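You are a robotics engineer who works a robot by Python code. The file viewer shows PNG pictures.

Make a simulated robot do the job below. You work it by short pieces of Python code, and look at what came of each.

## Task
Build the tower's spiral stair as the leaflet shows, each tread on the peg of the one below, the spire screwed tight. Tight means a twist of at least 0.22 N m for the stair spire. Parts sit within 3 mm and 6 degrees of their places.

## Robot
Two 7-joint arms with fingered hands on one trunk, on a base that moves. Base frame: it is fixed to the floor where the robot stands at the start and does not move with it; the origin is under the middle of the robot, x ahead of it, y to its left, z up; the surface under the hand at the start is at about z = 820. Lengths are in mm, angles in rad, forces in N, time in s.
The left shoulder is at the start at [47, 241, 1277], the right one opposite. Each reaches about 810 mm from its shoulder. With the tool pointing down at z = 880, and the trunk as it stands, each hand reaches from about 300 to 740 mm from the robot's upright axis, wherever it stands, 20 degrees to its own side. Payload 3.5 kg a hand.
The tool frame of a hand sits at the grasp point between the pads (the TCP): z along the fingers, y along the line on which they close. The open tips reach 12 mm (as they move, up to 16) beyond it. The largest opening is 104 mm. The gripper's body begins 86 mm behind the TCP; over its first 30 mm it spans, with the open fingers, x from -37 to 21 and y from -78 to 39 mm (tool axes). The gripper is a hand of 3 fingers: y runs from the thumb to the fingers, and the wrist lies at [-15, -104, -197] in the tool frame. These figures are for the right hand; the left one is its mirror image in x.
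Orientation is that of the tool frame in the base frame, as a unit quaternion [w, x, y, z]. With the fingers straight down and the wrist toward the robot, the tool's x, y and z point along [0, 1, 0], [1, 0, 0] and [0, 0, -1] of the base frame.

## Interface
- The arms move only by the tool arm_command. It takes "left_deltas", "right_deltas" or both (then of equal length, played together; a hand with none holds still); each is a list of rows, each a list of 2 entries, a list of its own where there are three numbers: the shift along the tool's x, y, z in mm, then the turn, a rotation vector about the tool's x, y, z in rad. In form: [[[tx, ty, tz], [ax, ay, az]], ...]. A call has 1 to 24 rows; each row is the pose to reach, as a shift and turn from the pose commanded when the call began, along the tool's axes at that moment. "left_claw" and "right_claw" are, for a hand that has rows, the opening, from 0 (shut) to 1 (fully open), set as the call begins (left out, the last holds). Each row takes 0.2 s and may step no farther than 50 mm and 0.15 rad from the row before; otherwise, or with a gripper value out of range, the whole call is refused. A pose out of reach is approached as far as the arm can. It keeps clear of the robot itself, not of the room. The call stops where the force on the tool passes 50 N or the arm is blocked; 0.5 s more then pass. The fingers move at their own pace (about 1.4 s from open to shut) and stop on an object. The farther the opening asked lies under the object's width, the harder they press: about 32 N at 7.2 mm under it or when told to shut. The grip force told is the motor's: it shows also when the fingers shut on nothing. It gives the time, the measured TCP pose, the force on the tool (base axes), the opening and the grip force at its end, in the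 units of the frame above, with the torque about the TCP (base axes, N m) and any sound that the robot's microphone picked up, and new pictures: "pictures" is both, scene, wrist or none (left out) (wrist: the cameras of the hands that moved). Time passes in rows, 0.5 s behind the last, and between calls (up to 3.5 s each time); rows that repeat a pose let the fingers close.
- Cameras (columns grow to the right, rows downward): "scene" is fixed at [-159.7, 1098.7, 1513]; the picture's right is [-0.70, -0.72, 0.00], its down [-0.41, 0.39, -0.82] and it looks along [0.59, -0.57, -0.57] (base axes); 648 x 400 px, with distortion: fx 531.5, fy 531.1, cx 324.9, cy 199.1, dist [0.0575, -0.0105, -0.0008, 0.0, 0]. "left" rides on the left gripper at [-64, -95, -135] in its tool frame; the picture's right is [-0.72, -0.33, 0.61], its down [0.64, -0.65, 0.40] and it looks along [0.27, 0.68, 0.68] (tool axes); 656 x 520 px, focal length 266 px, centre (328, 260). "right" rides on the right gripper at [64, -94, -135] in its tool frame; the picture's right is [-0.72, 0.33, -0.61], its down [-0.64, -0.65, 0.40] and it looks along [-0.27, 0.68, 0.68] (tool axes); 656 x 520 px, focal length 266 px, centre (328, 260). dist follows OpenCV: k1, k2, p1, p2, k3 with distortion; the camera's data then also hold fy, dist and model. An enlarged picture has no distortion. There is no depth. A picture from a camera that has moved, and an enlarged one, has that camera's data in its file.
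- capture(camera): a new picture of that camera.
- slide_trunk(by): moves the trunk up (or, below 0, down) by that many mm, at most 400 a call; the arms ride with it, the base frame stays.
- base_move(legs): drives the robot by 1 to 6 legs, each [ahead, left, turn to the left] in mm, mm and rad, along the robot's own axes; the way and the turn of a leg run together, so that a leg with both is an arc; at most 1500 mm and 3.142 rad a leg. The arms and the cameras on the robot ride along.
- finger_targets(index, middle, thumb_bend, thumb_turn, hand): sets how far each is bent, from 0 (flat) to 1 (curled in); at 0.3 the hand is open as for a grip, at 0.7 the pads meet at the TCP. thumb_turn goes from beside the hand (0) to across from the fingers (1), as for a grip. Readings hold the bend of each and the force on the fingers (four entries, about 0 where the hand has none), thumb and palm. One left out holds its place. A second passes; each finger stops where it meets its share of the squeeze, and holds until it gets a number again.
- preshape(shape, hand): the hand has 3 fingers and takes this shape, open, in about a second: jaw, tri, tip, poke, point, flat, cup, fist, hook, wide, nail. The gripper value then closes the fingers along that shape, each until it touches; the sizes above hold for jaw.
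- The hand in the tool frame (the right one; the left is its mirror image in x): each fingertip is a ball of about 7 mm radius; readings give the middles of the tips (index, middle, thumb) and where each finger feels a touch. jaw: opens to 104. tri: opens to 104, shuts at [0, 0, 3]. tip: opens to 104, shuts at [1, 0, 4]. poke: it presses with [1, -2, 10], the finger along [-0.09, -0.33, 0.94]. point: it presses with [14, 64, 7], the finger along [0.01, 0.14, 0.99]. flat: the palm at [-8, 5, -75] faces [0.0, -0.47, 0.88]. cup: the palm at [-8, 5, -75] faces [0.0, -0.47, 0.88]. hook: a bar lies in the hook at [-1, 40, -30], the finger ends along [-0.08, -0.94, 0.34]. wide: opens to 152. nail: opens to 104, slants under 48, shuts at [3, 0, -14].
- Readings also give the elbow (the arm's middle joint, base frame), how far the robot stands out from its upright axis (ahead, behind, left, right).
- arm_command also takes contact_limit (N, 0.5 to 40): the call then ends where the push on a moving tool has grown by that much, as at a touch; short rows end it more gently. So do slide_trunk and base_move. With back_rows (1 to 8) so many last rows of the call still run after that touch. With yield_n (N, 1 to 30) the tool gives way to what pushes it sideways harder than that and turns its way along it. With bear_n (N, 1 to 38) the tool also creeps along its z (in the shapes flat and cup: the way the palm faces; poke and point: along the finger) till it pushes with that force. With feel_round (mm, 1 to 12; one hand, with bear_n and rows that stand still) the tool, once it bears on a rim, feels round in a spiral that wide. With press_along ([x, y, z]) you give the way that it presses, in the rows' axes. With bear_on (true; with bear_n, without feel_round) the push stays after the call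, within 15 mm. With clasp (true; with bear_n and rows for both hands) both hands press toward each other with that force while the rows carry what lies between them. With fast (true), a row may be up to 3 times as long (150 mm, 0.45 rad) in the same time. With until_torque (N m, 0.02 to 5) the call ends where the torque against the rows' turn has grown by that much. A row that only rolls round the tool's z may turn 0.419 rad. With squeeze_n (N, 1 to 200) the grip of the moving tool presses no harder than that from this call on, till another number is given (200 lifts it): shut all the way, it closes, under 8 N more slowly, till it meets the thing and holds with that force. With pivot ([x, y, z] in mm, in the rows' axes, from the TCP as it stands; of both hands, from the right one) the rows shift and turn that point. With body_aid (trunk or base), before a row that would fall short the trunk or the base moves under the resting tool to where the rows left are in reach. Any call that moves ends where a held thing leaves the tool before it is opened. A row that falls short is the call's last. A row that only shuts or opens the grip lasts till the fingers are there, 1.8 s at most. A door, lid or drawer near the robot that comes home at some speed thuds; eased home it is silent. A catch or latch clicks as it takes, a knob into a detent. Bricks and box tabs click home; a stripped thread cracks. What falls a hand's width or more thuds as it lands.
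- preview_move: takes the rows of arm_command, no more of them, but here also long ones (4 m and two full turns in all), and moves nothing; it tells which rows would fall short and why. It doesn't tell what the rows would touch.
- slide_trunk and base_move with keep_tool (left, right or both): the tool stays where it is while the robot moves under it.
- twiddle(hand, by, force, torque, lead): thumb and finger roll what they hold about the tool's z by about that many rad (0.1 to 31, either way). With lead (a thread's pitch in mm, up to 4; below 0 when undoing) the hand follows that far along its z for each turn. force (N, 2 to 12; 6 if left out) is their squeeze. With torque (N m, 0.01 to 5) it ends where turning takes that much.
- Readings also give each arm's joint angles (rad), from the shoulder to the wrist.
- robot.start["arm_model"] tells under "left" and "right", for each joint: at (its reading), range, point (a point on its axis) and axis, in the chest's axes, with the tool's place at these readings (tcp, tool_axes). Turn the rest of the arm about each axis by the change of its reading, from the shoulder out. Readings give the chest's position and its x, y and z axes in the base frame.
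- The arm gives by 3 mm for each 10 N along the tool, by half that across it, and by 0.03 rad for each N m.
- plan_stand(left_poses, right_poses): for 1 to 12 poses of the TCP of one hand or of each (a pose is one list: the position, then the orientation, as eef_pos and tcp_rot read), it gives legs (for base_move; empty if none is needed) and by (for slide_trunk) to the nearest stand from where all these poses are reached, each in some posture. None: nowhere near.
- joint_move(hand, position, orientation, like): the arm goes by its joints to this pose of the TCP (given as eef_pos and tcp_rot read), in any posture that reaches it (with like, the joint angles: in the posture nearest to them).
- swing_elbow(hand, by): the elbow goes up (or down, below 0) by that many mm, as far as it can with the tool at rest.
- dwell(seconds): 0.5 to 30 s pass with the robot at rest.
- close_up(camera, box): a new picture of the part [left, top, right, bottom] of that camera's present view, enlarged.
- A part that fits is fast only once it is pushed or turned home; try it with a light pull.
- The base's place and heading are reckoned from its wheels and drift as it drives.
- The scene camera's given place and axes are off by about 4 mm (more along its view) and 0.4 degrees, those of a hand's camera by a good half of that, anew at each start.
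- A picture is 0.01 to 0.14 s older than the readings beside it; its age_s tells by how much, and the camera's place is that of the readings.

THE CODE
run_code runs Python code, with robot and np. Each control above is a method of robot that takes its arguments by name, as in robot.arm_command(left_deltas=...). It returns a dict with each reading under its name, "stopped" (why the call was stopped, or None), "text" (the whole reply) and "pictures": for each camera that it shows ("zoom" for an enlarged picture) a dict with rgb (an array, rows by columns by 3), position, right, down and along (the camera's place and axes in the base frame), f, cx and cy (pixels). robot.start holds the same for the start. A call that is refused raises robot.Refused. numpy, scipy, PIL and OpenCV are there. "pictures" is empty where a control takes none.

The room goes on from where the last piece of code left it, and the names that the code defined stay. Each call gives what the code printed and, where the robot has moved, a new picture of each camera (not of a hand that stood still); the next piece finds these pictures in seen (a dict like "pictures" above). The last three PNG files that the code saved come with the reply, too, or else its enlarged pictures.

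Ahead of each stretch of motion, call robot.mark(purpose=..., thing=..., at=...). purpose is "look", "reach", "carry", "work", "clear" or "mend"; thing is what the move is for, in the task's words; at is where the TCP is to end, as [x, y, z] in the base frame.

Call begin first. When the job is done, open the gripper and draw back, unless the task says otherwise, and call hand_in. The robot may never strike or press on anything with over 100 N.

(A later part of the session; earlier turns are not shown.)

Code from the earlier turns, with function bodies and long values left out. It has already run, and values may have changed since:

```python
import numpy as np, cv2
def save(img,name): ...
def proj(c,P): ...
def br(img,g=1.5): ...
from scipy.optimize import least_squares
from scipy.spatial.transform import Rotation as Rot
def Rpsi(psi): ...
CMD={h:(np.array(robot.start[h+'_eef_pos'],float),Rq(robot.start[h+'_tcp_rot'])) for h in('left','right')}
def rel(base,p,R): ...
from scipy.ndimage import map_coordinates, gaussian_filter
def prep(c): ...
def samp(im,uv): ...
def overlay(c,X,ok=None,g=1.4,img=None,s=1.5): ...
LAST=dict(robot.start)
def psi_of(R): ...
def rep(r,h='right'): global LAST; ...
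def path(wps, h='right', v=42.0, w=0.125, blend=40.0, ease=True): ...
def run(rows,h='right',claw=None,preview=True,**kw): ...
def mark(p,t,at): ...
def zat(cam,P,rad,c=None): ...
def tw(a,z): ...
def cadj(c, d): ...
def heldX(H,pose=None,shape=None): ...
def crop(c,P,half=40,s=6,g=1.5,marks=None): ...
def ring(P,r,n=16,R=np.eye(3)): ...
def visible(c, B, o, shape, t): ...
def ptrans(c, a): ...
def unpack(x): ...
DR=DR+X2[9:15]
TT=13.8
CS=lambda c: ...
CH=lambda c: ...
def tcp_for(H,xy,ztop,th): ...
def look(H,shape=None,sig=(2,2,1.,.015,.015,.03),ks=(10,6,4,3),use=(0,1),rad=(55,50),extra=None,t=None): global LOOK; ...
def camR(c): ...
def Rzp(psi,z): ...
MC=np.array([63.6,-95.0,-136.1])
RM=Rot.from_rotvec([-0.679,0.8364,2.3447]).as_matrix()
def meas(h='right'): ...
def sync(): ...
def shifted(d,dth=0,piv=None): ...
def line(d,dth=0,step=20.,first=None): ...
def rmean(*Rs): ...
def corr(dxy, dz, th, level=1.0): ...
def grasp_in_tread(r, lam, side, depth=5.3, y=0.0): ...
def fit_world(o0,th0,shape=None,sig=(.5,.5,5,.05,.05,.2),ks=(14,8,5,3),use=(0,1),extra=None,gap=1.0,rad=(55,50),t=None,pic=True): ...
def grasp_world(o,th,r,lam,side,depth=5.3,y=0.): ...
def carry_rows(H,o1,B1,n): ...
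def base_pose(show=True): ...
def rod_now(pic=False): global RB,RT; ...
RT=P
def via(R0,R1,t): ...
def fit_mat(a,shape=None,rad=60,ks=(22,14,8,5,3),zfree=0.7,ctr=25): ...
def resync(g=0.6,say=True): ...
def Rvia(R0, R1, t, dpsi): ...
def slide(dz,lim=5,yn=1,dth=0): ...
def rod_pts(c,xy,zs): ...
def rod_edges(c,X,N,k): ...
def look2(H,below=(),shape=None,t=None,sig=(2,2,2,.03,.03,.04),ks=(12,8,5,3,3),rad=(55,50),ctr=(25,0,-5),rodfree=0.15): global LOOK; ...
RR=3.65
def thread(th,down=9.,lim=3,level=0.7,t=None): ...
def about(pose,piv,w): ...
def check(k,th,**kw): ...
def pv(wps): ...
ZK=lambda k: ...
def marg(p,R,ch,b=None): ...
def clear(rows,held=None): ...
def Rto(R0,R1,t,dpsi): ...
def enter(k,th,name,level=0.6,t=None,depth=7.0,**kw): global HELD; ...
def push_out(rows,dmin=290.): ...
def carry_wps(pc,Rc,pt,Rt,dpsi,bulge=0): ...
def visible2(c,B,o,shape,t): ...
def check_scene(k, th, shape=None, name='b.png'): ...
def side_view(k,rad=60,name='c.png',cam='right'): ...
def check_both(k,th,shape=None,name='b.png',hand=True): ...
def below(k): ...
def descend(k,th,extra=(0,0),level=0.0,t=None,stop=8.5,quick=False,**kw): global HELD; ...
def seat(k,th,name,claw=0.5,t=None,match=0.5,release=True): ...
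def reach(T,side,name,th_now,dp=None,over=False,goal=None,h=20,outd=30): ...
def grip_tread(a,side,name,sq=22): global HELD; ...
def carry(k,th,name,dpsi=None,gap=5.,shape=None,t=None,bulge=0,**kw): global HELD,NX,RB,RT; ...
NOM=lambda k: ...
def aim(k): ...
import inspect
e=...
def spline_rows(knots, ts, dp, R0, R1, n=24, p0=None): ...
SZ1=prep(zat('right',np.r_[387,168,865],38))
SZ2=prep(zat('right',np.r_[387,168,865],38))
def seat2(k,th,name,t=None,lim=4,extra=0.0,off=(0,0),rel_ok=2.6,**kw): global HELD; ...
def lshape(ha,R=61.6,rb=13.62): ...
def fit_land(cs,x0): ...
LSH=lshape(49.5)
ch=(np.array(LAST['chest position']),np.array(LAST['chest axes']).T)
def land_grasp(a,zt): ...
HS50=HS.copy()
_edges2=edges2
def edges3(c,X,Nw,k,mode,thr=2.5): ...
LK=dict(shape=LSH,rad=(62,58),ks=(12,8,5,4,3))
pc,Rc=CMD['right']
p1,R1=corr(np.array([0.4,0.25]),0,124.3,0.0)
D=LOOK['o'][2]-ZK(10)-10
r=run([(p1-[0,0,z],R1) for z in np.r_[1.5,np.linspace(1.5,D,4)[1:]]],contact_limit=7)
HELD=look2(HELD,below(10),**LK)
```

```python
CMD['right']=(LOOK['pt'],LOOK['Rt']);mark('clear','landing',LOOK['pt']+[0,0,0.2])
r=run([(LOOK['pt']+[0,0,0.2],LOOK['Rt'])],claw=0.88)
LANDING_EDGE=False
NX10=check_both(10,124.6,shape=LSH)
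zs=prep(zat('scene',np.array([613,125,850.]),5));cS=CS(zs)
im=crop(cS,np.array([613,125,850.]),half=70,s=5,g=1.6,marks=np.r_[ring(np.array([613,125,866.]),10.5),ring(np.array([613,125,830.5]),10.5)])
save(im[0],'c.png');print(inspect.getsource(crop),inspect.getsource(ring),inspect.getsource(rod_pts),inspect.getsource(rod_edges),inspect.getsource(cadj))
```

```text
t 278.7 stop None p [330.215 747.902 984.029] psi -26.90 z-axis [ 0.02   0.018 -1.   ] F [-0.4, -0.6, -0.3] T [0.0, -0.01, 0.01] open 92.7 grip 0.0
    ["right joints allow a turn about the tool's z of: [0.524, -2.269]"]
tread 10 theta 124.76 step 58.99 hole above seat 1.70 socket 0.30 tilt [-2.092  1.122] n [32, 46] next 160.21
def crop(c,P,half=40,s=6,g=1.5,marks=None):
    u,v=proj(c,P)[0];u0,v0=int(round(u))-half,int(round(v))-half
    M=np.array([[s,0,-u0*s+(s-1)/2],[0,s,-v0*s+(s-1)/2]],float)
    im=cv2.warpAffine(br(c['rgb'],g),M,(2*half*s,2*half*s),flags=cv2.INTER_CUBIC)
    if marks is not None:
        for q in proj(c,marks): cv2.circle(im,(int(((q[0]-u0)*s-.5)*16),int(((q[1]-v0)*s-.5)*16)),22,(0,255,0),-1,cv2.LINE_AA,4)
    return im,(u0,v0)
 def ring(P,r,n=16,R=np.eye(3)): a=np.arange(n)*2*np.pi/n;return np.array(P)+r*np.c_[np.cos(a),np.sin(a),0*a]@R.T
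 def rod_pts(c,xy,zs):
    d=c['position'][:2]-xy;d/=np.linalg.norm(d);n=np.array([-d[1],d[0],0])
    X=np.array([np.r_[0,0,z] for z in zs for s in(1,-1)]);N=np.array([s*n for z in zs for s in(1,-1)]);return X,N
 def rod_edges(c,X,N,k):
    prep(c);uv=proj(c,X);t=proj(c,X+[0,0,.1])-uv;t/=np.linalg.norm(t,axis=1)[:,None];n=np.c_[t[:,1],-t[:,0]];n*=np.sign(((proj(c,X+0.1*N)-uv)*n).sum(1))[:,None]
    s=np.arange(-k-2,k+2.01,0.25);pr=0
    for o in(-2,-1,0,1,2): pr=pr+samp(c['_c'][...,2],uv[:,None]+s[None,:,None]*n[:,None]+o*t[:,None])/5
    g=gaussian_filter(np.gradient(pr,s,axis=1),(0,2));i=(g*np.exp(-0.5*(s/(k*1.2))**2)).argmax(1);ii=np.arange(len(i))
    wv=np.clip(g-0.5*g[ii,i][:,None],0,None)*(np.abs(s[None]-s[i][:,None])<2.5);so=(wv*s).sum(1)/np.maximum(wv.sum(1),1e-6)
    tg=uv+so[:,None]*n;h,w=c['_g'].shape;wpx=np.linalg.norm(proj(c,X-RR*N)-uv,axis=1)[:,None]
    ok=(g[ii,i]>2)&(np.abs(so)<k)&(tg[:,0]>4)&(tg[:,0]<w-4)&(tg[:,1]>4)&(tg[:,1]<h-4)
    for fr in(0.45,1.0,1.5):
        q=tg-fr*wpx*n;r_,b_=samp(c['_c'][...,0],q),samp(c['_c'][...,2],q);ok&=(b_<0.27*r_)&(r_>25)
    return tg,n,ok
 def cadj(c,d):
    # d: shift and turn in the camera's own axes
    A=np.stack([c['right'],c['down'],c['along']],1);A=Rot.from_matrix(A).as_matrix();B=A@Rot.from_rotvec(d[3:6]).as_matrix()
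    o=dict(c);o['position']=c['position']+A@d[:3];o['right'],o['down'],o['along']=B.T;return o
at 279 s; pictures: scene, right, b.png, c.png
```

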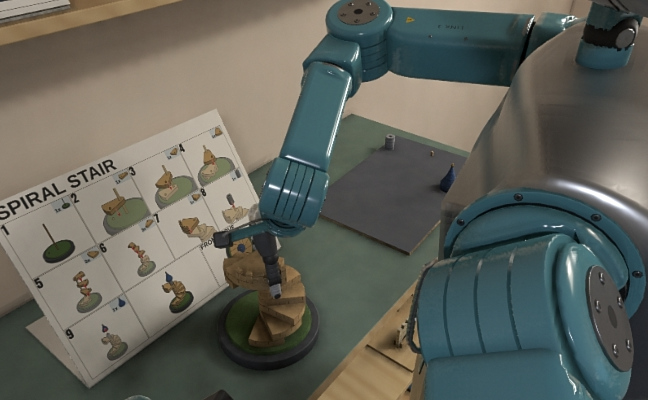

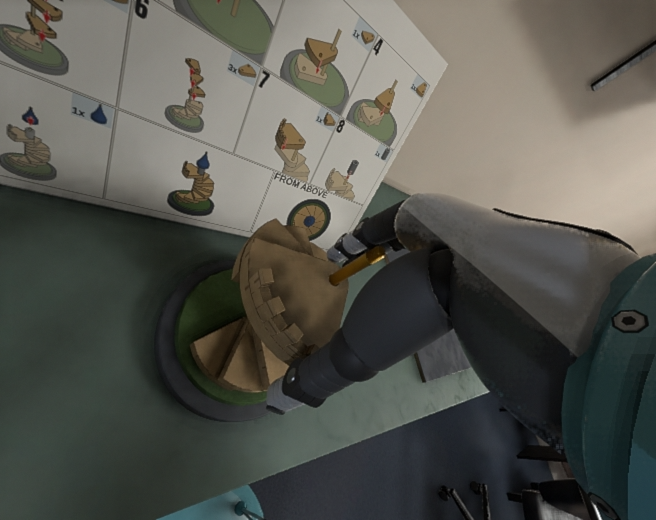

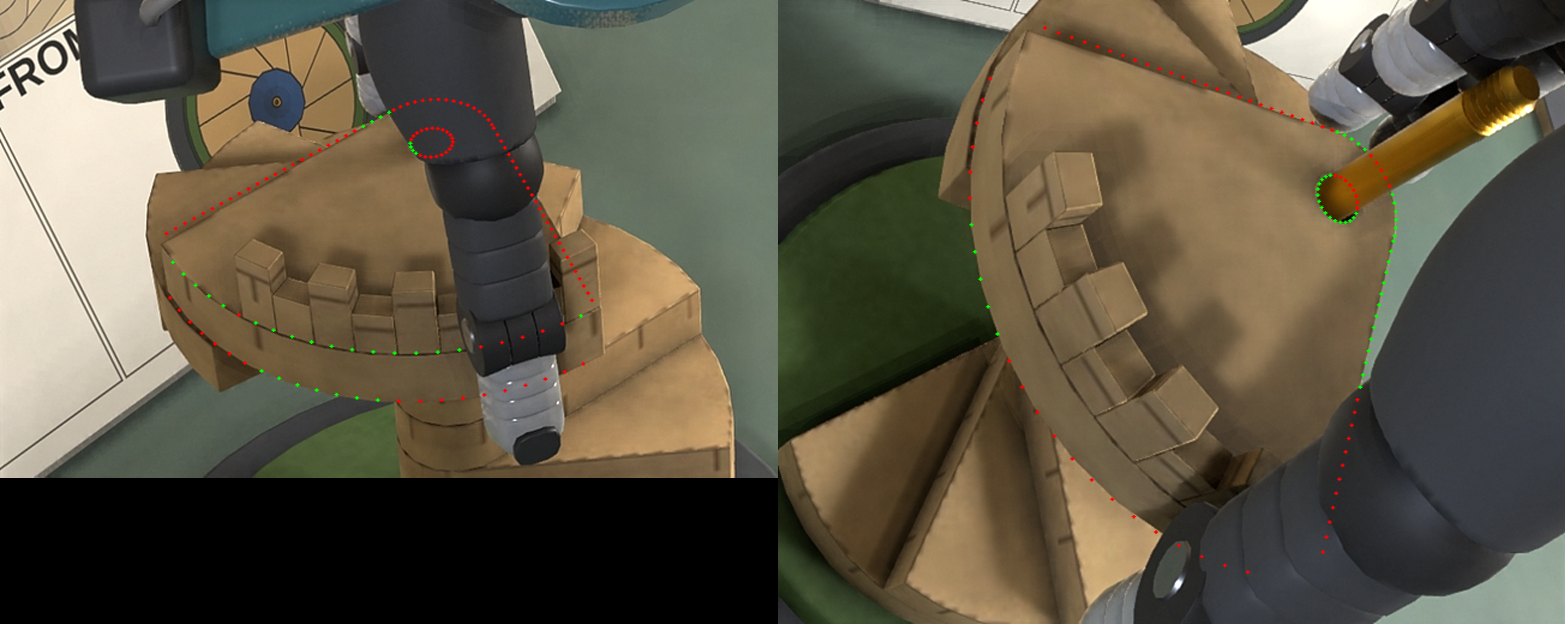

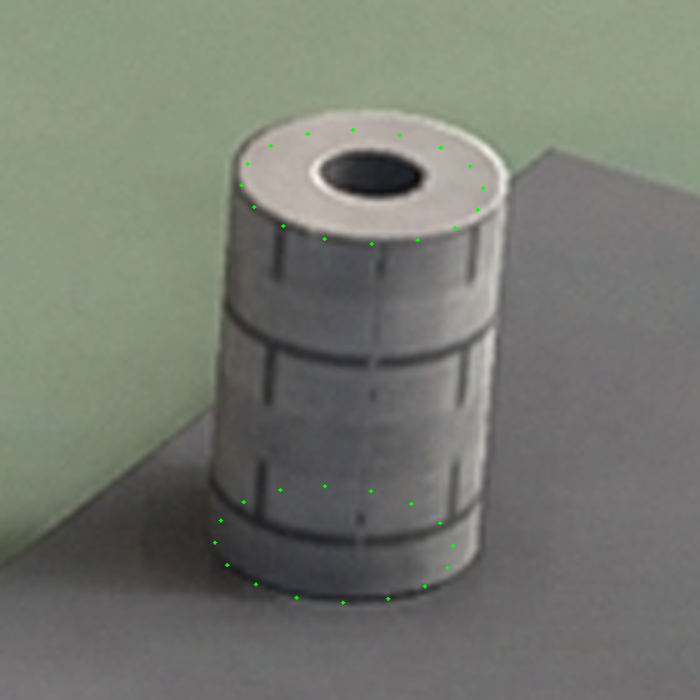

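```python
def gedge(c,X,Tn,k,thr=2.0,pol=None):
    # strongest colour step across the model line through X (tangent Tn)
    prep(c);uv=proj(c,X);t=proj(c,X+0.1*Tn)-uv;t/=np.maximum(np.linalg.norm(t,axis=1)[:,None],1e-9);n=np.c_[t[:,1],-t[:,0]]
    s=np.arange(-k-2,k+2.01,0.25)
    pr=np.stack([sum(samp(c['_c'][...,j],uv[:,None]+s[None,:,None]*n[:,None]+o*t[:,None]) for o in(-2,-1,0,1,2))/5 for j in range(3)],-1)
    gr=gaussian_filter(np.gradient(pr,s,axis=1),(0,2,0));g=np.linalg.norm(gr,axis=2)/1.73
    i=(g*np.exp(-0.5*(s/(k*0.9))**2)).argmax(1);ii=np.arange(len(i))
    wv=np.clip(g-0.5*g[ii,i][:,None],0,None)*(np.abs(s[None]-s[i][:,None])<2.5);so=(wv*s).sum(1)/np.maximum(wv.sum(1),1e-6)
    tg=uv+so[:,None]*n;h,w=c['_g'].shape
    return tg,n,(g[ii,i]>thr)&(np.abs(so)<k)&(tg[:,0]>4)&(tg[:,0]<w-4)&(tg[:,1]>4)&(tg[:,1]<h-4)
def cyl_pts(c,o,B,R,Hh,rh=4.5,hole=True):
    # o: middle of the top face
    d=B.T@(c['position']-o);a0=np.arctan2(d[1],d[0]);da=np.arccos(min(1,R/np.hypot(d[0],d[1])));X=[];T=[];K=[]
    def add(r,z,a,ringlike,k):
        X.append([r*np.cos(a),r*np.sin(a),z]);T.append([-np.sin(a),np.cos(a),0] if ringlike else [0,0,1.]);K.append(k)
    for a in np.arange(28)*2*np.pi/28: add(R,0,a0+a,1,0)
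    if hole:
        for a in np.arange(16)*2*np.pi/16: add(rh,0,a0+a,1,1)
    for a in np.linspace(-0.85,0.85,14)*da: add(R,-Hh,a0+a,1,2)
    for s in(1,-1):
        for z in np.linspace(0.06,0.94,16): add(R,-Hh*z,a0+s*da,0,3)
    return np.array(X)@B.T+o,np.array(T)@B.T,np.array(K)
def fit_cyl(cs,x0,sg,ks=(10,6,4,3,3),mask=None):
    xp=np.array(x0,float);x=xp.copy();P=lambda c,x:cyl_pts(c,np.r_[x[:2],x[2]+x[4]],np.eye(3),x[3],x[4],x[5])
    for k in ks:
        D=[gedge(c,*P(c,x)[:2],k) for c in cs]
        f=lambda x:np.concatenate([((proj(c,P(c,x)[0])-d[0])*d[1]).sum(1)[d[2]] for c,d in zip(cs,D)]+[1.2*(x-xp)/sg])
        s=least_squares(f,x,loss='cauchy',f_scale=0.8,x_scale='jac');x=s.x
    print('cyl',x,'med %.2f'%np.median(np.abs(s.fun)));return x,[overlay(c,P(c,x)[0],d[2],s=1.3) for c,d in zip(cs,D)]
xs,ims=fit_cyl([cS],[613.5,122.5,830.5,11.8,36.5,4.5],[5,5,.2,2,3,.5])
save(ims[0][:, :],'a.png')
c1,c2=CH(SZ1),CH(SZ2);cs_=CS(prep(zat('scene',np.array([387,168,865.]),5)))
save(np.hstack([br(SZ2['rgb'],2.0),np.pad(br(cs_['rgb'],2.0),((0,120),(0,0),(0,0)))]),'c.png')
```

```text
cyl [613.411 123.455 830.498  11.928  36.049   4.328] med 0.23
Traceback (most recent call last):
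  File "code131", line 33, in <module>
    save(np.hstack([br(SZ2['rgb'],2.0),np.pad(br(cs_['rgb'],2.0),((0,120),(0,0),(0,0)))]),'c.png')
         ~~~~~~~~~^^^^^^^^^^^^^^^^^^^^^^^^^^^^^^^^^^^^^^^^^^^^^^^^^^^^^^^^^^^^^^^^^^^^^^^
ValueError: all the input array dimensions except for the concatenation axis must match exactly, but along dimension 0, the array at index 0 has size 520 and the array at index 1 has size 518
at 279 s; pictures: a.png
```

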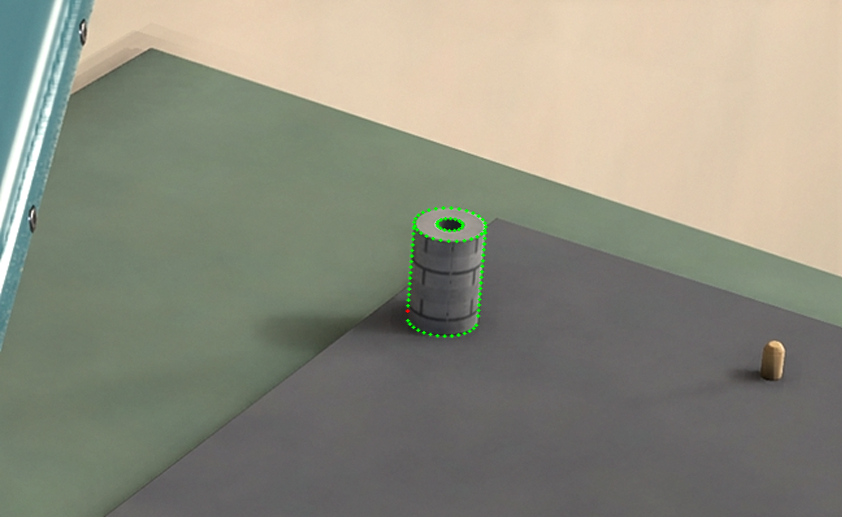

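```python
SR,SHH=12.0,36.0
def slv_grasp(o,psi): Rg=Rpsi(psi);return np.array(o)-[0,0,8.0]+2.3*Rg[:,0]-0.4*Rg[:,1],Rg
pg,Rg=slv_grasp([613.0,122.0,866.5],-22)
resync(0.35);pc,Rc=CMD['right'];u=(pg-pc)*[1,1,0];u/=np.linalg.norm(u);nn=np.array([-u[1],u[0],0])
wps=[(pc+[0,0,30],Rc),(np.r_[pc[:2],RT[2]+34],Rc),(np.r_[(pc+120*u+14*nn)[:2],RT[2]+34],via(Rc,Rg,.2)),(np.r_[((pc+pg)/2+22*nn)[:2],1000],via(Rc,Rg,.6)),(pg-15*u+[0,0,62],Rg),(pg+[0,0,30],Rg)]
rows=[(pc+[0,0,7],Rc)]+path(wps,v=44,blend=18);print(len(rows));clear(rows)
print([int(np.linalg.norm(p+R@[-15,-104,-197]-np.array([73,412,1278.]))) for p,R in rows]);print([float(marg(p,R,ch,0)[0]) for p,R in rows])
for p,R in rows[:7]: print(np.round(p,1))
print(robot.preview_move(right_deltas=[rel(CMD['right'],*a) for a in rows[:-1]+[(pg,Rg)]])['text'])
```

```text
cmd err [-2.294 -0.357 -0.01 ] [ 0.126  0.189 -0.136]
21
rod [ 14  17  17  26  41  42  63  96 131 143 165 193 227 263 302 341 382 423 464 501 519] leaflet 125 spire 145
low [ 974  983 1005 1043 1057 1057 1047 1034 1021 1009  996  984  974  963  953  943  933  922  912  890  876]
[407, 404, 398, 383, 361, 343, 328, 318, 314, 316, 325, 336, 351, 370, 392, 419, 448, 479, 512, 536, 546]
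[0.32, 0.32, 0.34, 0.38, 0.41, 0.43, 0.37, 0.33, 0.31, 0.32, 0.36, 0.4, 0.47, 0.55, 0.65, 0.78, 0.93, 1.1, 1.16, 0.97, 0.88]
[330.9 748.  991.2]
[ 330.9  748.  1006. ]
[ 330.9  748.  1049.5]
[ 343.3  727.4 1069. ]
[ 365.7  690.1 1069. ]
[ 388.   652.9 1068.6]
[ 407.5  615.6 1059. ]
every row is in reach
right fingertips at the last pose, as now bent (base frame): [[661.0, 109.0, 853.0], [656.0, 93.0, 853.0], [561.0, 144.0, 854.0]]
at 279 s; pictures: scene
```

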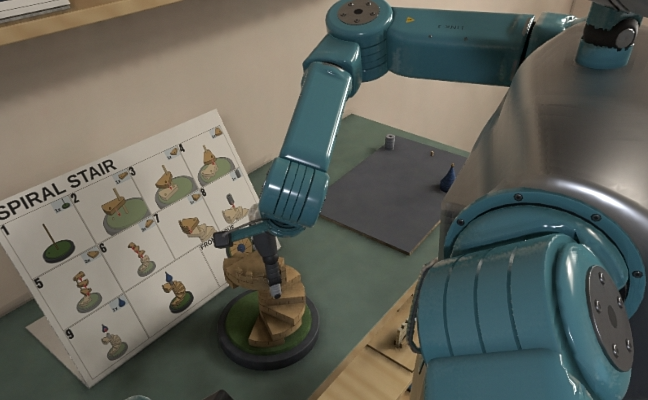

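```python
mark('reach','sleeve',pg)
r=run(rows)
if r:
    print(r['right_joint angles'])
    zh=CH(prep(zat('right',np.array([613,122,850.]),32)));xs2,ims=fit_cyl([zh],[613.2,122.5,830.5,12,36,4.45],[5,5,1.0,.1,.2,.2],ks=(20,12,6,4,3));save(ims[0],'a.png')
    P=rod_now();NX10=check_both(10,124.8,shape=LSH,hand=False)
    zz=CS(prep(zat('scene',np.r_[RT[:2],935],105)));save(cv2.resize(br(zz['rgb'],1.4),None,fx=1.6,fy=1.6,interpolation=cv2.INTER_CUBIC),'c.png')
```

```text
t 283.3 stop None p [610.103 122.895 885.574] psi -22.16 z-axis [-0.001  0.005 -1.   ] F [0.1, 0.4, -0.4] T [-0.01, -0.01, -0.01] open 92.1 grip 0.1
    ["right joints allow a turn about the tool's z of: [1.047, 0.0]"]
[1.463, 1.223, -2.147, 0.942, 1.492, -0.368, 0.747]
cyl [613.233 122.238 828.355  11.99   35.969   4.456] med 0.25
rod tip [ 353.416  736.959 1034.957] moved [-0.056  0.132] err 0.057
tread 10 theta 126.05 step 60.28 hole above seat 1.80 socket -0.38 tilt [-1.763  2.163] n [68] next 162.22
at 283 s; pictures: scene, right, a.png, b.png, c.png
```

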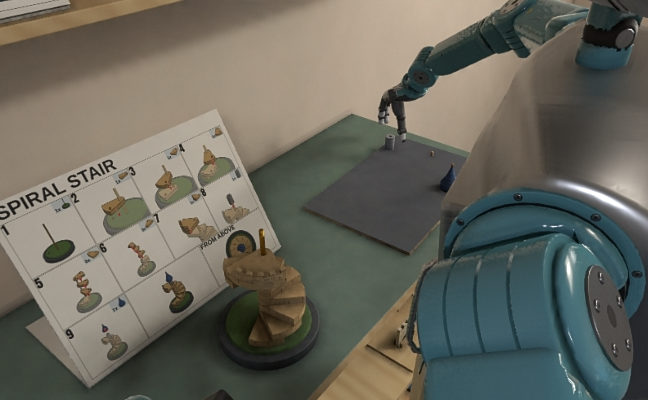

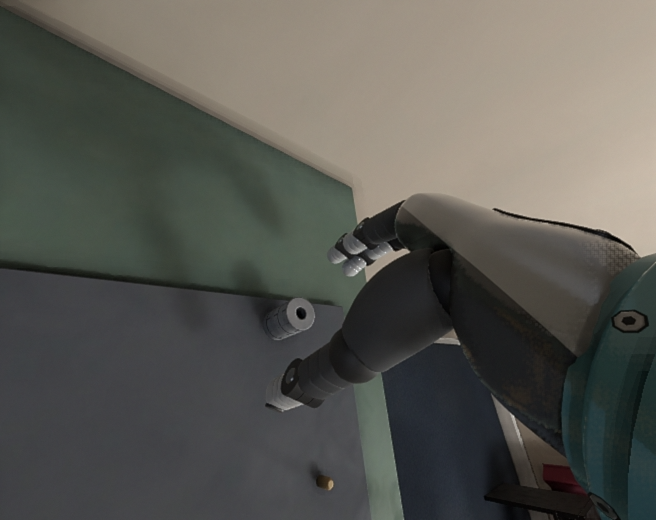

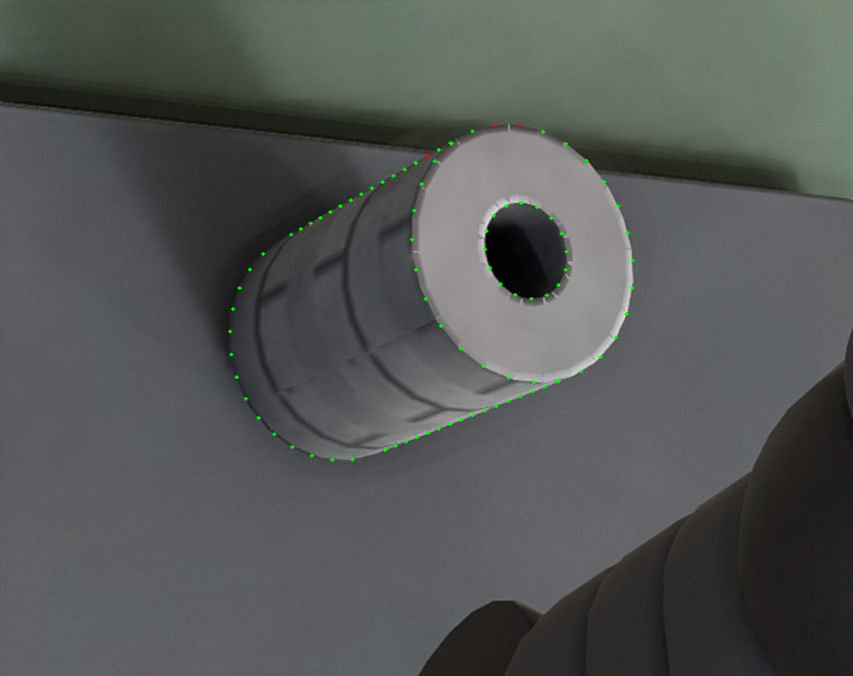

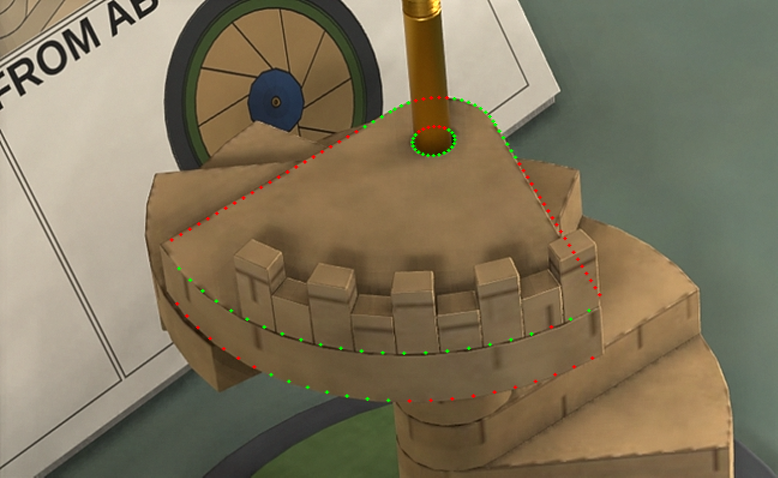

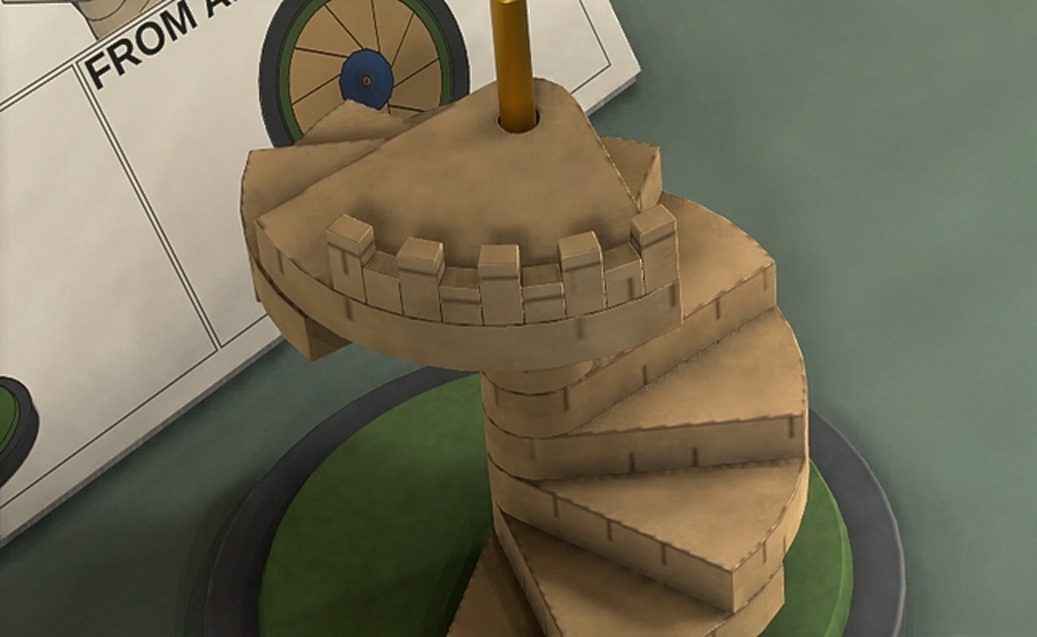

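```python
resync(0.7);pm,Rm=meas();CMD['right']=(0.2*CMD['right'][0]+0.8*pm,CMD['right'][1])
top=np.r_[xs2[:2],xs2[2]+36];pg,Rg=slv_grasp(top,-22);mark('reach','sleeve',pg)
r=run([(pg+[0,0,h],Rg) for h in(24,15,7,2,0)],claw=0.42)
print(meas()[0]-pg)
def held_cyl(H,sig=(2,2,2,.03,.03),ks=(14,8,5,3,3),mask=None):
    p,R=meas();o=p+R@H[0];c=CH(prep(zat('right',o-[0,0,16],28)));xp=np.r_[H[0],0,0];x=xp.copy()
    un=lambda x:(p+R@x[:3],R@H[1]@Rot.from_rotvec(np.r_[x[3:5],0]).as_matrix())
    for k in ks:
        X,T,K=cyl_pts(c,*un(x),SR,SHH,4.45);d=gedge(c,X,T,k)
        f=lambda x:np.r_[((proj(c,cyl_pts(c,*un(x),SR,SHH,4.45)[0])-d[0])*d[1]).sum(1)[d[2]],1.2*(x-xp)/sig]
        s=least_squares(f,x,loss='cauchy',f_scale=0.7,x_scale='jac');x=s.x
    o,B=un(x);save(overlay(c,cyl_pts(c,o,B,SR,SHH,4.45)[0],d[2],s=1.3),'a.png');print('in hand',x[:3],'top',o,'tilt',np.degrees(B[:2,2]),'med %.2f'%np.median(np.abs(s.fun)));return (x[:3],R.T@B)
p,R=meas();HC=held_cyl((R.T@(top-p),R.T))
```

```text
cmd err [-2.939 -1.885 -2.213] [ 0.243 -0.021 -0.086]
t 284.7 stop None p [615.308 125.801 857.151] psi -22.11 z-axis [ 0.     0.003 -1.   ] F [-0.5, -0.4, 0.1] T [0.01, -0.02, 0.02] open 39.6 grip 0.0
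    ["right joints allow a turn about the tool's z of: [0.0, 0.0]"]
[1.584 1.281 0.797]
in hand [-3.446 -0.218 -8.024] top [613.807 122.668 865.166] tilt [ 0.036 -0.088] med 0.29
at 285 s; pictures: scene, right, a.png
```

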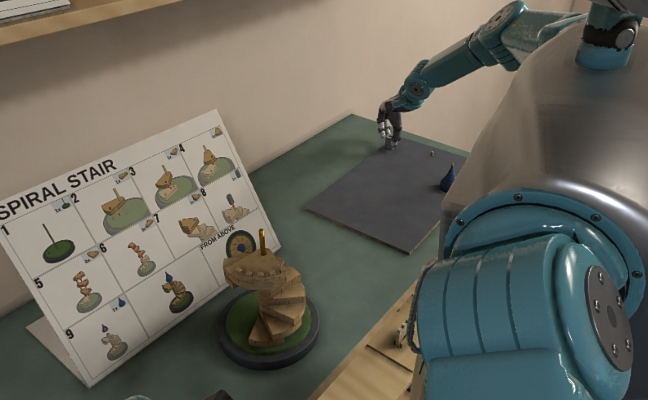

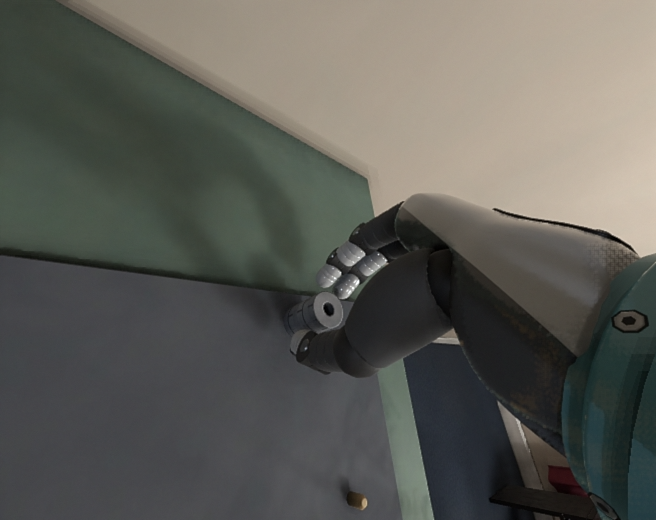

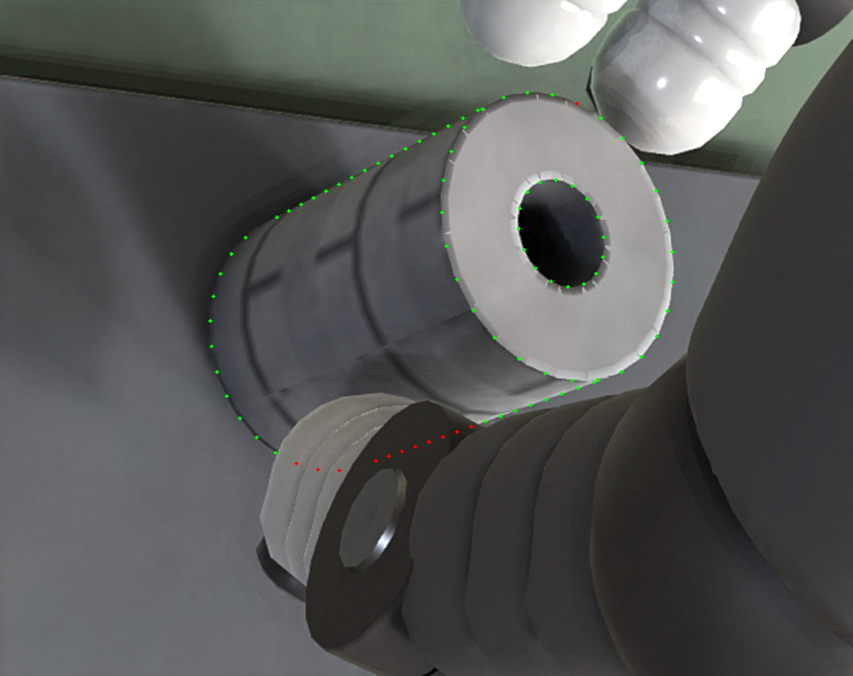

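```python
pc,Rc=CMD['right'];p1=pc-1.5*Rc[:,0]-0.3*Rc[:,1]
r=run([(p1,Rc)]*5,claw=0,squeeze_n=14);print(r['right_finger forces'],r['right_fingertips'],r['right_touch'])
HC=held_cyl((HC[0]+[1.5,0.3,0],HC[1]),sig=(2,2,1,.05,.05))
```

```text
t 286.2 stop None p [615.714 124.86  856.814] psi -22.14 z-axis [ 0.001  0.004 -1.   ] F [-0.2, -0.4, 0.4] T [-0.03, -0.01, 0.03] open 15.2 grip 6.0
    ["right joints allow a turn about the tool's z of: [0.0, 0.0]"]
[0.0, 1.0, 0.1, 0.1, 1.0, 0.0] [[6.3, 16.1, 3.9], [-11.4, 9.8, 4.4], [-0.9, -20.9, 3.0]] [None, [-6.5, 5.1, 4.8], [0.0, -14.3, 2.9]]
in hand [-3.381  1.094 -7.039] top [615.449 121.291 863.84 ] tilt [-0.795 -1.14 ] med 0.59
at 286 s; pictures: scene, right, a.png
```

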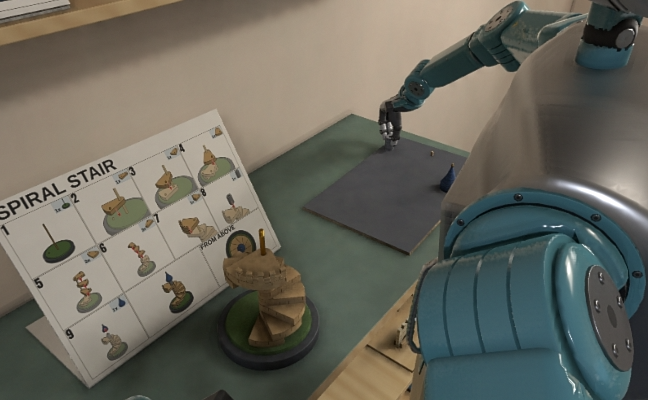

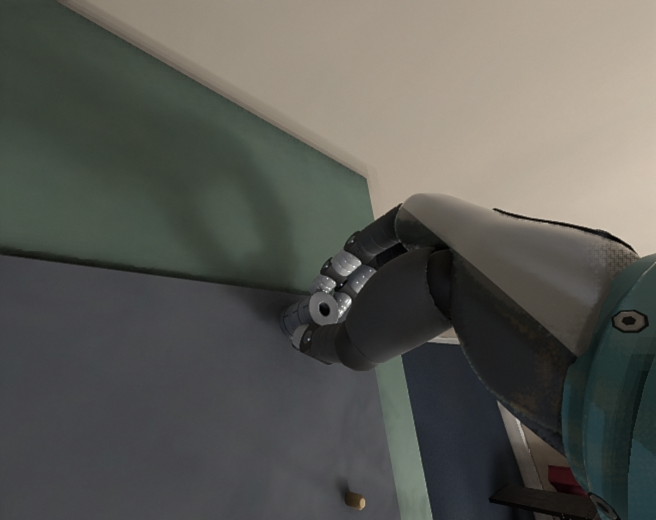

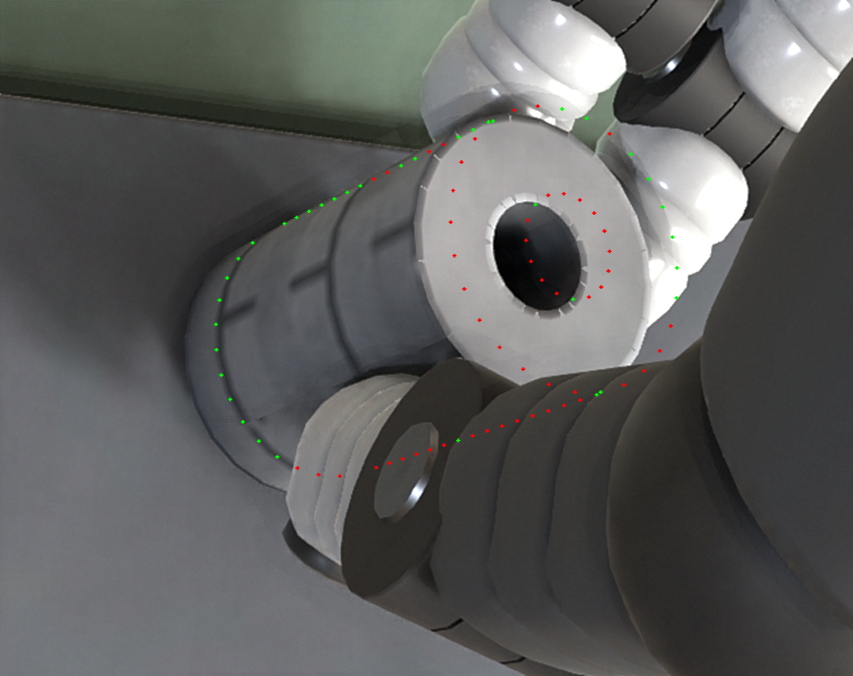

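```python
r=robot.dwell(seconds=0.5);rep(r,'right');print(r['right_finger forces'],r['right_fingertips'],r['right_touch'])
HC=held_cyl((np.array([-1.6,-2.0,-8.0]),meas()[1].T),sig=(2,2,1,.05,.05),ks=(20,14,8,5,3,3))
```

```text
t 286.7 stop None p [615.578 124.746 856.706] psi -22.15 z-axis [ 0.     0.003 -1.   ] F [0.7, -0.5, 0.2] T [-0.03, 0.0, 0.0] open 15.8 grip 9.5
[6.5, 2.0, 0.0, 0.0, 8.5, 0.0] [[6.7, 13.7, 3.9], [-11.1, 9.7, 3.6], [0.3, -18.0, 2.6]] [[4.9, 10.8, 3.7], [-7.6, 6.2, 2.8], [-0.5, -11.9, 2.9]]
in hand [-1.549  0.736 -6.696] top [615.673 123.011 863.396] tilt [ 1.481 -0.359] med 0.79
at 287 s; pictures: scene, a.png
```

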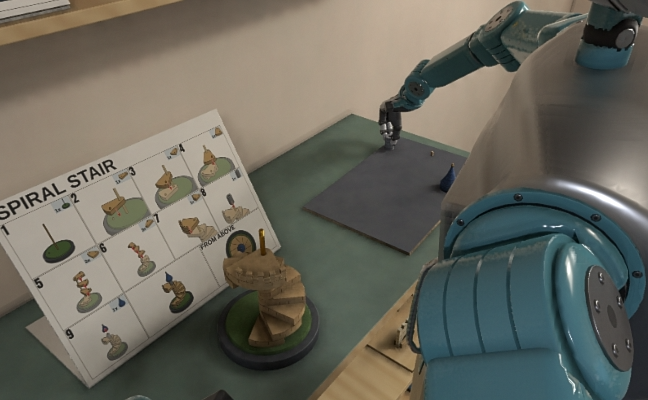

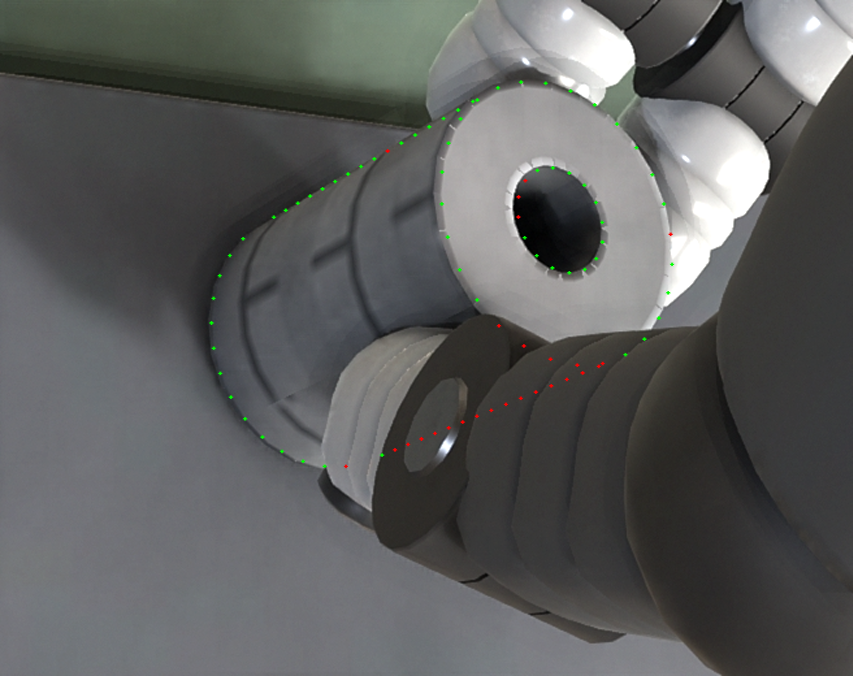

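```python
def hand_caps():
    a,b,t=[np.array(v,float) for v in LAST['right_fingertips']];C=[]
    w=np.clip((-t[1]-18)/42,0,1);j1=t+np.array([0,-13+14*w,-17-6*w]);j2=np.array([0,-38-6*w,-48]);C+=[(t,j1,9.5),(j1,j1,12.5),(j1,j2,12.5),(j2,np.array([0,-30,-85.]),19)]
    for f in(a,b):
        w=np.clip((f[1]-12)/47,0,1);j1=f+np.array([0,13-14*w,-10-7*w]);j2=j1+np.array([0,14-20*w,-21-4*w]);C+=[(f,j1,9),(j1,j2,10),(j2,np.array([f[0],30,-82]),11)]
    return C
def unhidden(c,X,p,R,pad=0.5):
    cam=R.T@(c['position']-p);Xl=(X-p)@R;ok=np.ones(len(X),bool);d=cam-Xl;L=np.linalg.norm(d,axis=1);d=d/L[:,None]
    for a,b,r in hand_caps():
        for s in np.linspace(0,1,7):
            q=a+(b-a)*s-Xl;t=(q*d).sum(1);ok&=~((t>-2)&(np.linalg.norm(q-t[:,None]*d,axis=1)<r+pad))
    return ok
def look3(H,pts,Hh,sig=(1.5,1.5,1,.03,.03),ks=(12,8,5,3,3),rad=30,rod=True,zlow=None,rodfree=0.15,scene=True,thr=2.0):
    # H: (middle of the part's top, axes) in the tool frame; pts(c,o,B) gives its edge points; Hh: from that top to the bottom
    global LOOK
    p,R=meas();cc=p+R@(H[0]-H[1][:,2]*Hh*0.6);zlow=zlow or ZK(10)+2
    raw=[prep(zat('right',cc,rad)),prep(zat('right',np.r_[RT[:2]+15*e(125),ZK(10)],62)),prep(zat('right',np.r_[RT[:2],(zlow+min(RT[2],cc[2]-Hh*.4))/2],22)),prep(zat('scene',cc-[0,0,15],20))]
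    pe=(p+np.array(LAST['right_eef_pos']))/2;xp=np.r_[H[0],np.zeros(11)];xp[5:8]=camR(raw[0]).T@(pe-p);x=xp.copy();sg=np.r_[sig,[.55]*3,[.0025]*3,rodfree,rodfree,.1]
    def un(x):
        cams=[cadj(c,DR+x[5:11]) for c in raw[:3]]+[CS(raw[3])];c0=cadj(raw[0],x[5:11]);Rt=camR(c0)@RM.T;pt=c0['position']-Rt@MC
        return cams,Rt@H[1]@Rot.from_rotvec(np.r_[x[3:5],0]).as_matrix(),pt+Rt@x[:3],np.r_[RT[:2]+x[11:13],0],pt,Rt
    for k in ks:
        cams,B,o,ax,pt,Rt=un(x);D=[];zs=np.arange(zlow+2,min(RT[2]-12,o[2]-Hh-1),1.5)
        for j in((0,3) if scene else (0,)):
            X,T,K=pts(cams[j],o,B);tg,n,ok=gedge(cams[j],X,T,k,thr);D.append(('t',j,None,None,tg,n,ok&unhidden(cams[j],X,pt,Rt)))
        if rod and len(zs):
            for j in(0,2,3):
                X,N=rod_pts(cams[j],ax[:2],zs);tg,n,ok=rod_edges(cams[j],X+ax+(RR+x[13])*N,N,max(k,4));D.append(('r',j,X,N,tg,n,ok))
        if rod:
            ob,Bb=below(11)[0];Pm,Nm,md=visible(cams[1],Bb,ob,LSH,TT);X=Pm@Bb.T+ob;tg,n,ok=_edges2(cams[1],X,Nm@Bb.T,min(k,6),md);D.append(('b',1,X,None,tg,n,ok&unhidden(cams[1],X,pt,Rt)))
        def P(d,x,cams,B,o,ax): return pts(cams[d[1]],o,B)[0] if d[0]=='t' else d[2]+ax+(RR+x[13])*d[3] if d[0]=='r' else d[2]+np.r_[x[11:13],0]
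        def f(x):
            cams,B,o,ax,_,_=un(x)
            return np.concatenate([dict(t=.7,r=.6,b=.4)[d[0]]*((proj(cams[d[1]],P(d,x,cams,B,o,ax))-d[4])*d[5]).sum(1)[d[6]] for d in D]+[1.2*(x-xp)/sg])
        s=least_squares(f,x,loss='soft_l1',f_scale=0.5,x_scale='jac');x=s.x
    cams,B,o,ax,pt,Rt=un(x);ims={}
    for d in D: ims[d[1]]=overlay(cams[d[1]],P(d,x,cams,B,o,ax),d[6],img=ims.get(d[1]),s=1.15)
    L=[ims[j] for j in(0,3,1,2) if j in ims];L=[np.pad(i,((0,600-i.shape[0]),(0,756-i.shape[1]),(0,0))) for i in L]
    save(np.vstack([np.hstack(L[:2]),np.hstack(L[2:])]) if len(L)==4 else np.hstack(L),'a.png')
    C=np.linalg.pinv(s.jac.T@s.jac);bt=lambda u:np.r_[(u[2]-Hh*u[1][:,2]-u[3])[:2],u[2][2]];G=(np.array([bt(un(x+1e-4*v)) for v in np.eye(14)])-bt(un(x)))/1e-4;ob=o-Hh*B[:,2]
    print('in hand',x[:3],'cam',x[5:8],'rod',x[11:14],'n',[int(d[6].sum()) for d in D],'med %.2f'%np.median(np.abs(s.fun)))
    print('BOTTOM-rod',(ob-ax)[:2],'top',(o-ax)[:2],'sd',np.sqrt(np.diag(G.T@C@G)),'bottom z %.2f'%ob[2],'tilt',np.degrees(B[:2,2]))
    LOOK=dict(cams=cams,B=B,o=o,ob=ob,err=(ob-ax)[:2],ax=ax,pt=pt,Rt=Rt);return (x[:3],Rt.T@B)
slv=lambda c,o,B:cyl_pts(c,o,B,SR,SHH,4.45)
HC=look3((np.array([-1.0,0.,-8.4]),meas()[1].T),slv,SHH,sig=(2,2,.25,.03,.03),rod=False,ks=(16,10,6,4,3))
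def over_rod(H,Hh,zb,psi,xy=None):
    # hand pose that stands the held part upright with its bottom at zb over the rod
    R0=Rpsi(psi);n=R0@H[1][:,2];Q_=Rot.from_rotvec(np.cross(n,[0,0,1.])).as_matrix();R=Q_@R0
    return np.r_[RT[:2] if xy is None else xy,zb+Hh]-R@H[0],R
```

```text
in hand [-0.671 -0.785 -8.389] cam [ 1.169 -0.158  0.071] rod [0. 0. 0.] n [47, 55] med 0.42
BOTTOM-rod [ 261.036 -613.875] top [ 261.496 -613.463] sd [0.412 0.476 0.298] bottom z 830.00 tilt [0.732 0.656]
at 287 s; pictures: a.png
```

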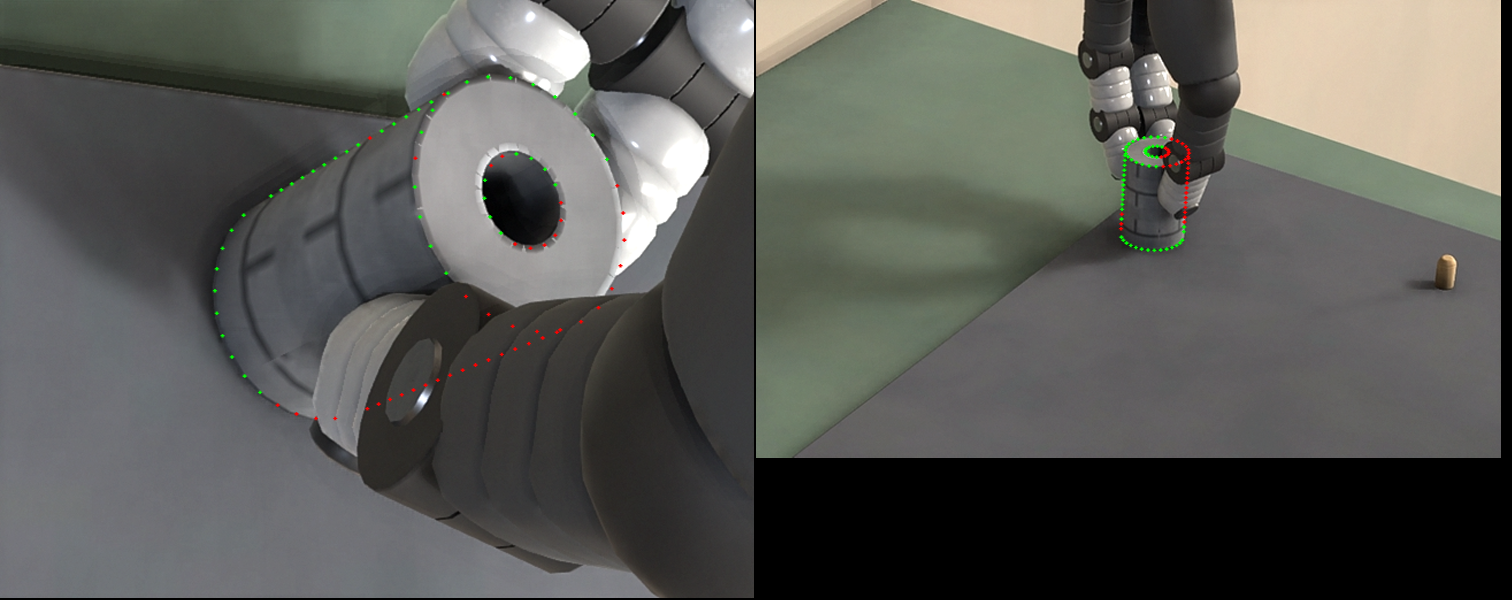

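```python
def slv(c,o,B):
    d=B.T@(c['position']-o);a0=np.arctan2(d[1],d[0]);X=[];T=[]
    def add(r,z,a,rl): X.append([r*np.cos(a),r*np.sin(a),z]);T.append([-np.sin(a),np.cos(a),0] if rl else [0,0,1.])
    da=np.arccos(12/np.hypot(d[0],d[1]))
    for a in np.linspace(0.56,1.44,18)*np.pi: add(11.45,0,a0+a,1)
    for a in np.arange(20)*2*np.pi/20: add(4.5,-0.55,a0+a,1)
    for a in np.linspace(-0.9,0.9,22)*da: add(11.95,-35.45,a0+a,1)
    for s in(1,-1):
        for z in np.linspace(0.06,0.95,18): add(11.95,-36*z,a0+s*da,0)
    return np.array(X)@B.T+o,np.array(T)@B.T,None
HC=look3(HC,slv,SHH,sig=(2,2,.4,.03,.03),rod=False,ks=(8,6,4,3))
P=rod_now()
if np.linalg.norm(P-RT)<0.5: RT=(RT+P)/2
resync(0.4);pc,Rc=CMD['right'];pt,Rt=over_rod(HC,SHH,RT[2]+6,62)
rows=[(pc+[0,0,7],Rc)]+path(carry_wps(pc,Rc,pt,Rt,psi_of(Rt)-psi_of(Rc),0),v=44,blend=16)
HS=HS50.copy();HS[:12,1]-=np.sign(HS[:12,1])*np.array([16,11,4,0]*3);HS=np.r_[HS,[[0,0,16,13]]]
clear(rows);print(len(rows),[int(np.linalg.norm(p+R@[-15,-104,-197]-np.array([73,412,1278.]))) for p,R in rows]);print([float(marg(p,R,ch,0)[0]) for p,R in rows])
print(robot.preview_move(right_deltas=[rel(CMD['right'],*a) for a in rows+[(pt-[0,0,53],Rt)]])['text'])
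```

```text
in hand [-0.298 -0.819 -9.198] cam [0.977 0.1   0.019] rod [0. 0. 0.] n [54, 65] med 0.31
BOTTOM-rod [ 260.082 -613.018] top [ 261.302 -613.   ] sd [0.573 0.69  0.516] bottom z 830.60 tilt [1.943 0.028]
rod tip [ 353.435  736.906 1034.957] moved [-0.038  0.079] err 0.047
   cmd err [2.105 0.881 0.148] [ 0.178 -0.029 -0.082]
rod [525 523 509 473 437 404 372 342 315 290 267 248 221 181 142 104  66  32  13   0] leaflet 143 spire 143
low [ 829  838  858  888  902  915  928  941  954  967  981  994 1007 1020 1033 1046 1055 1057 1051 1039]
20 [556, 549, 526, 494, 463, 434, 407, 382, 358, 337, 320, 305, 295, 289, 288, 292, 301, 315, 327, 329]
[0.77, 0.85, 1.05, 1.2, 1.01, 0.86, 0.72, 0.6, 0.5, 0.41, 0.34, 0.28, 0.24, 0.21, 0.21, 0.22, 0.26, 0.32, 0.36, 0.38]
every row is in reach
right fingertips at the last pose, as now bent (base frame): [[355.0, 754.0, 1012.0], [368.0, 742.0, 1012.0], [345.0, 723.0, 1012.0]]
at 287 s; pictures: scene, a.png
```

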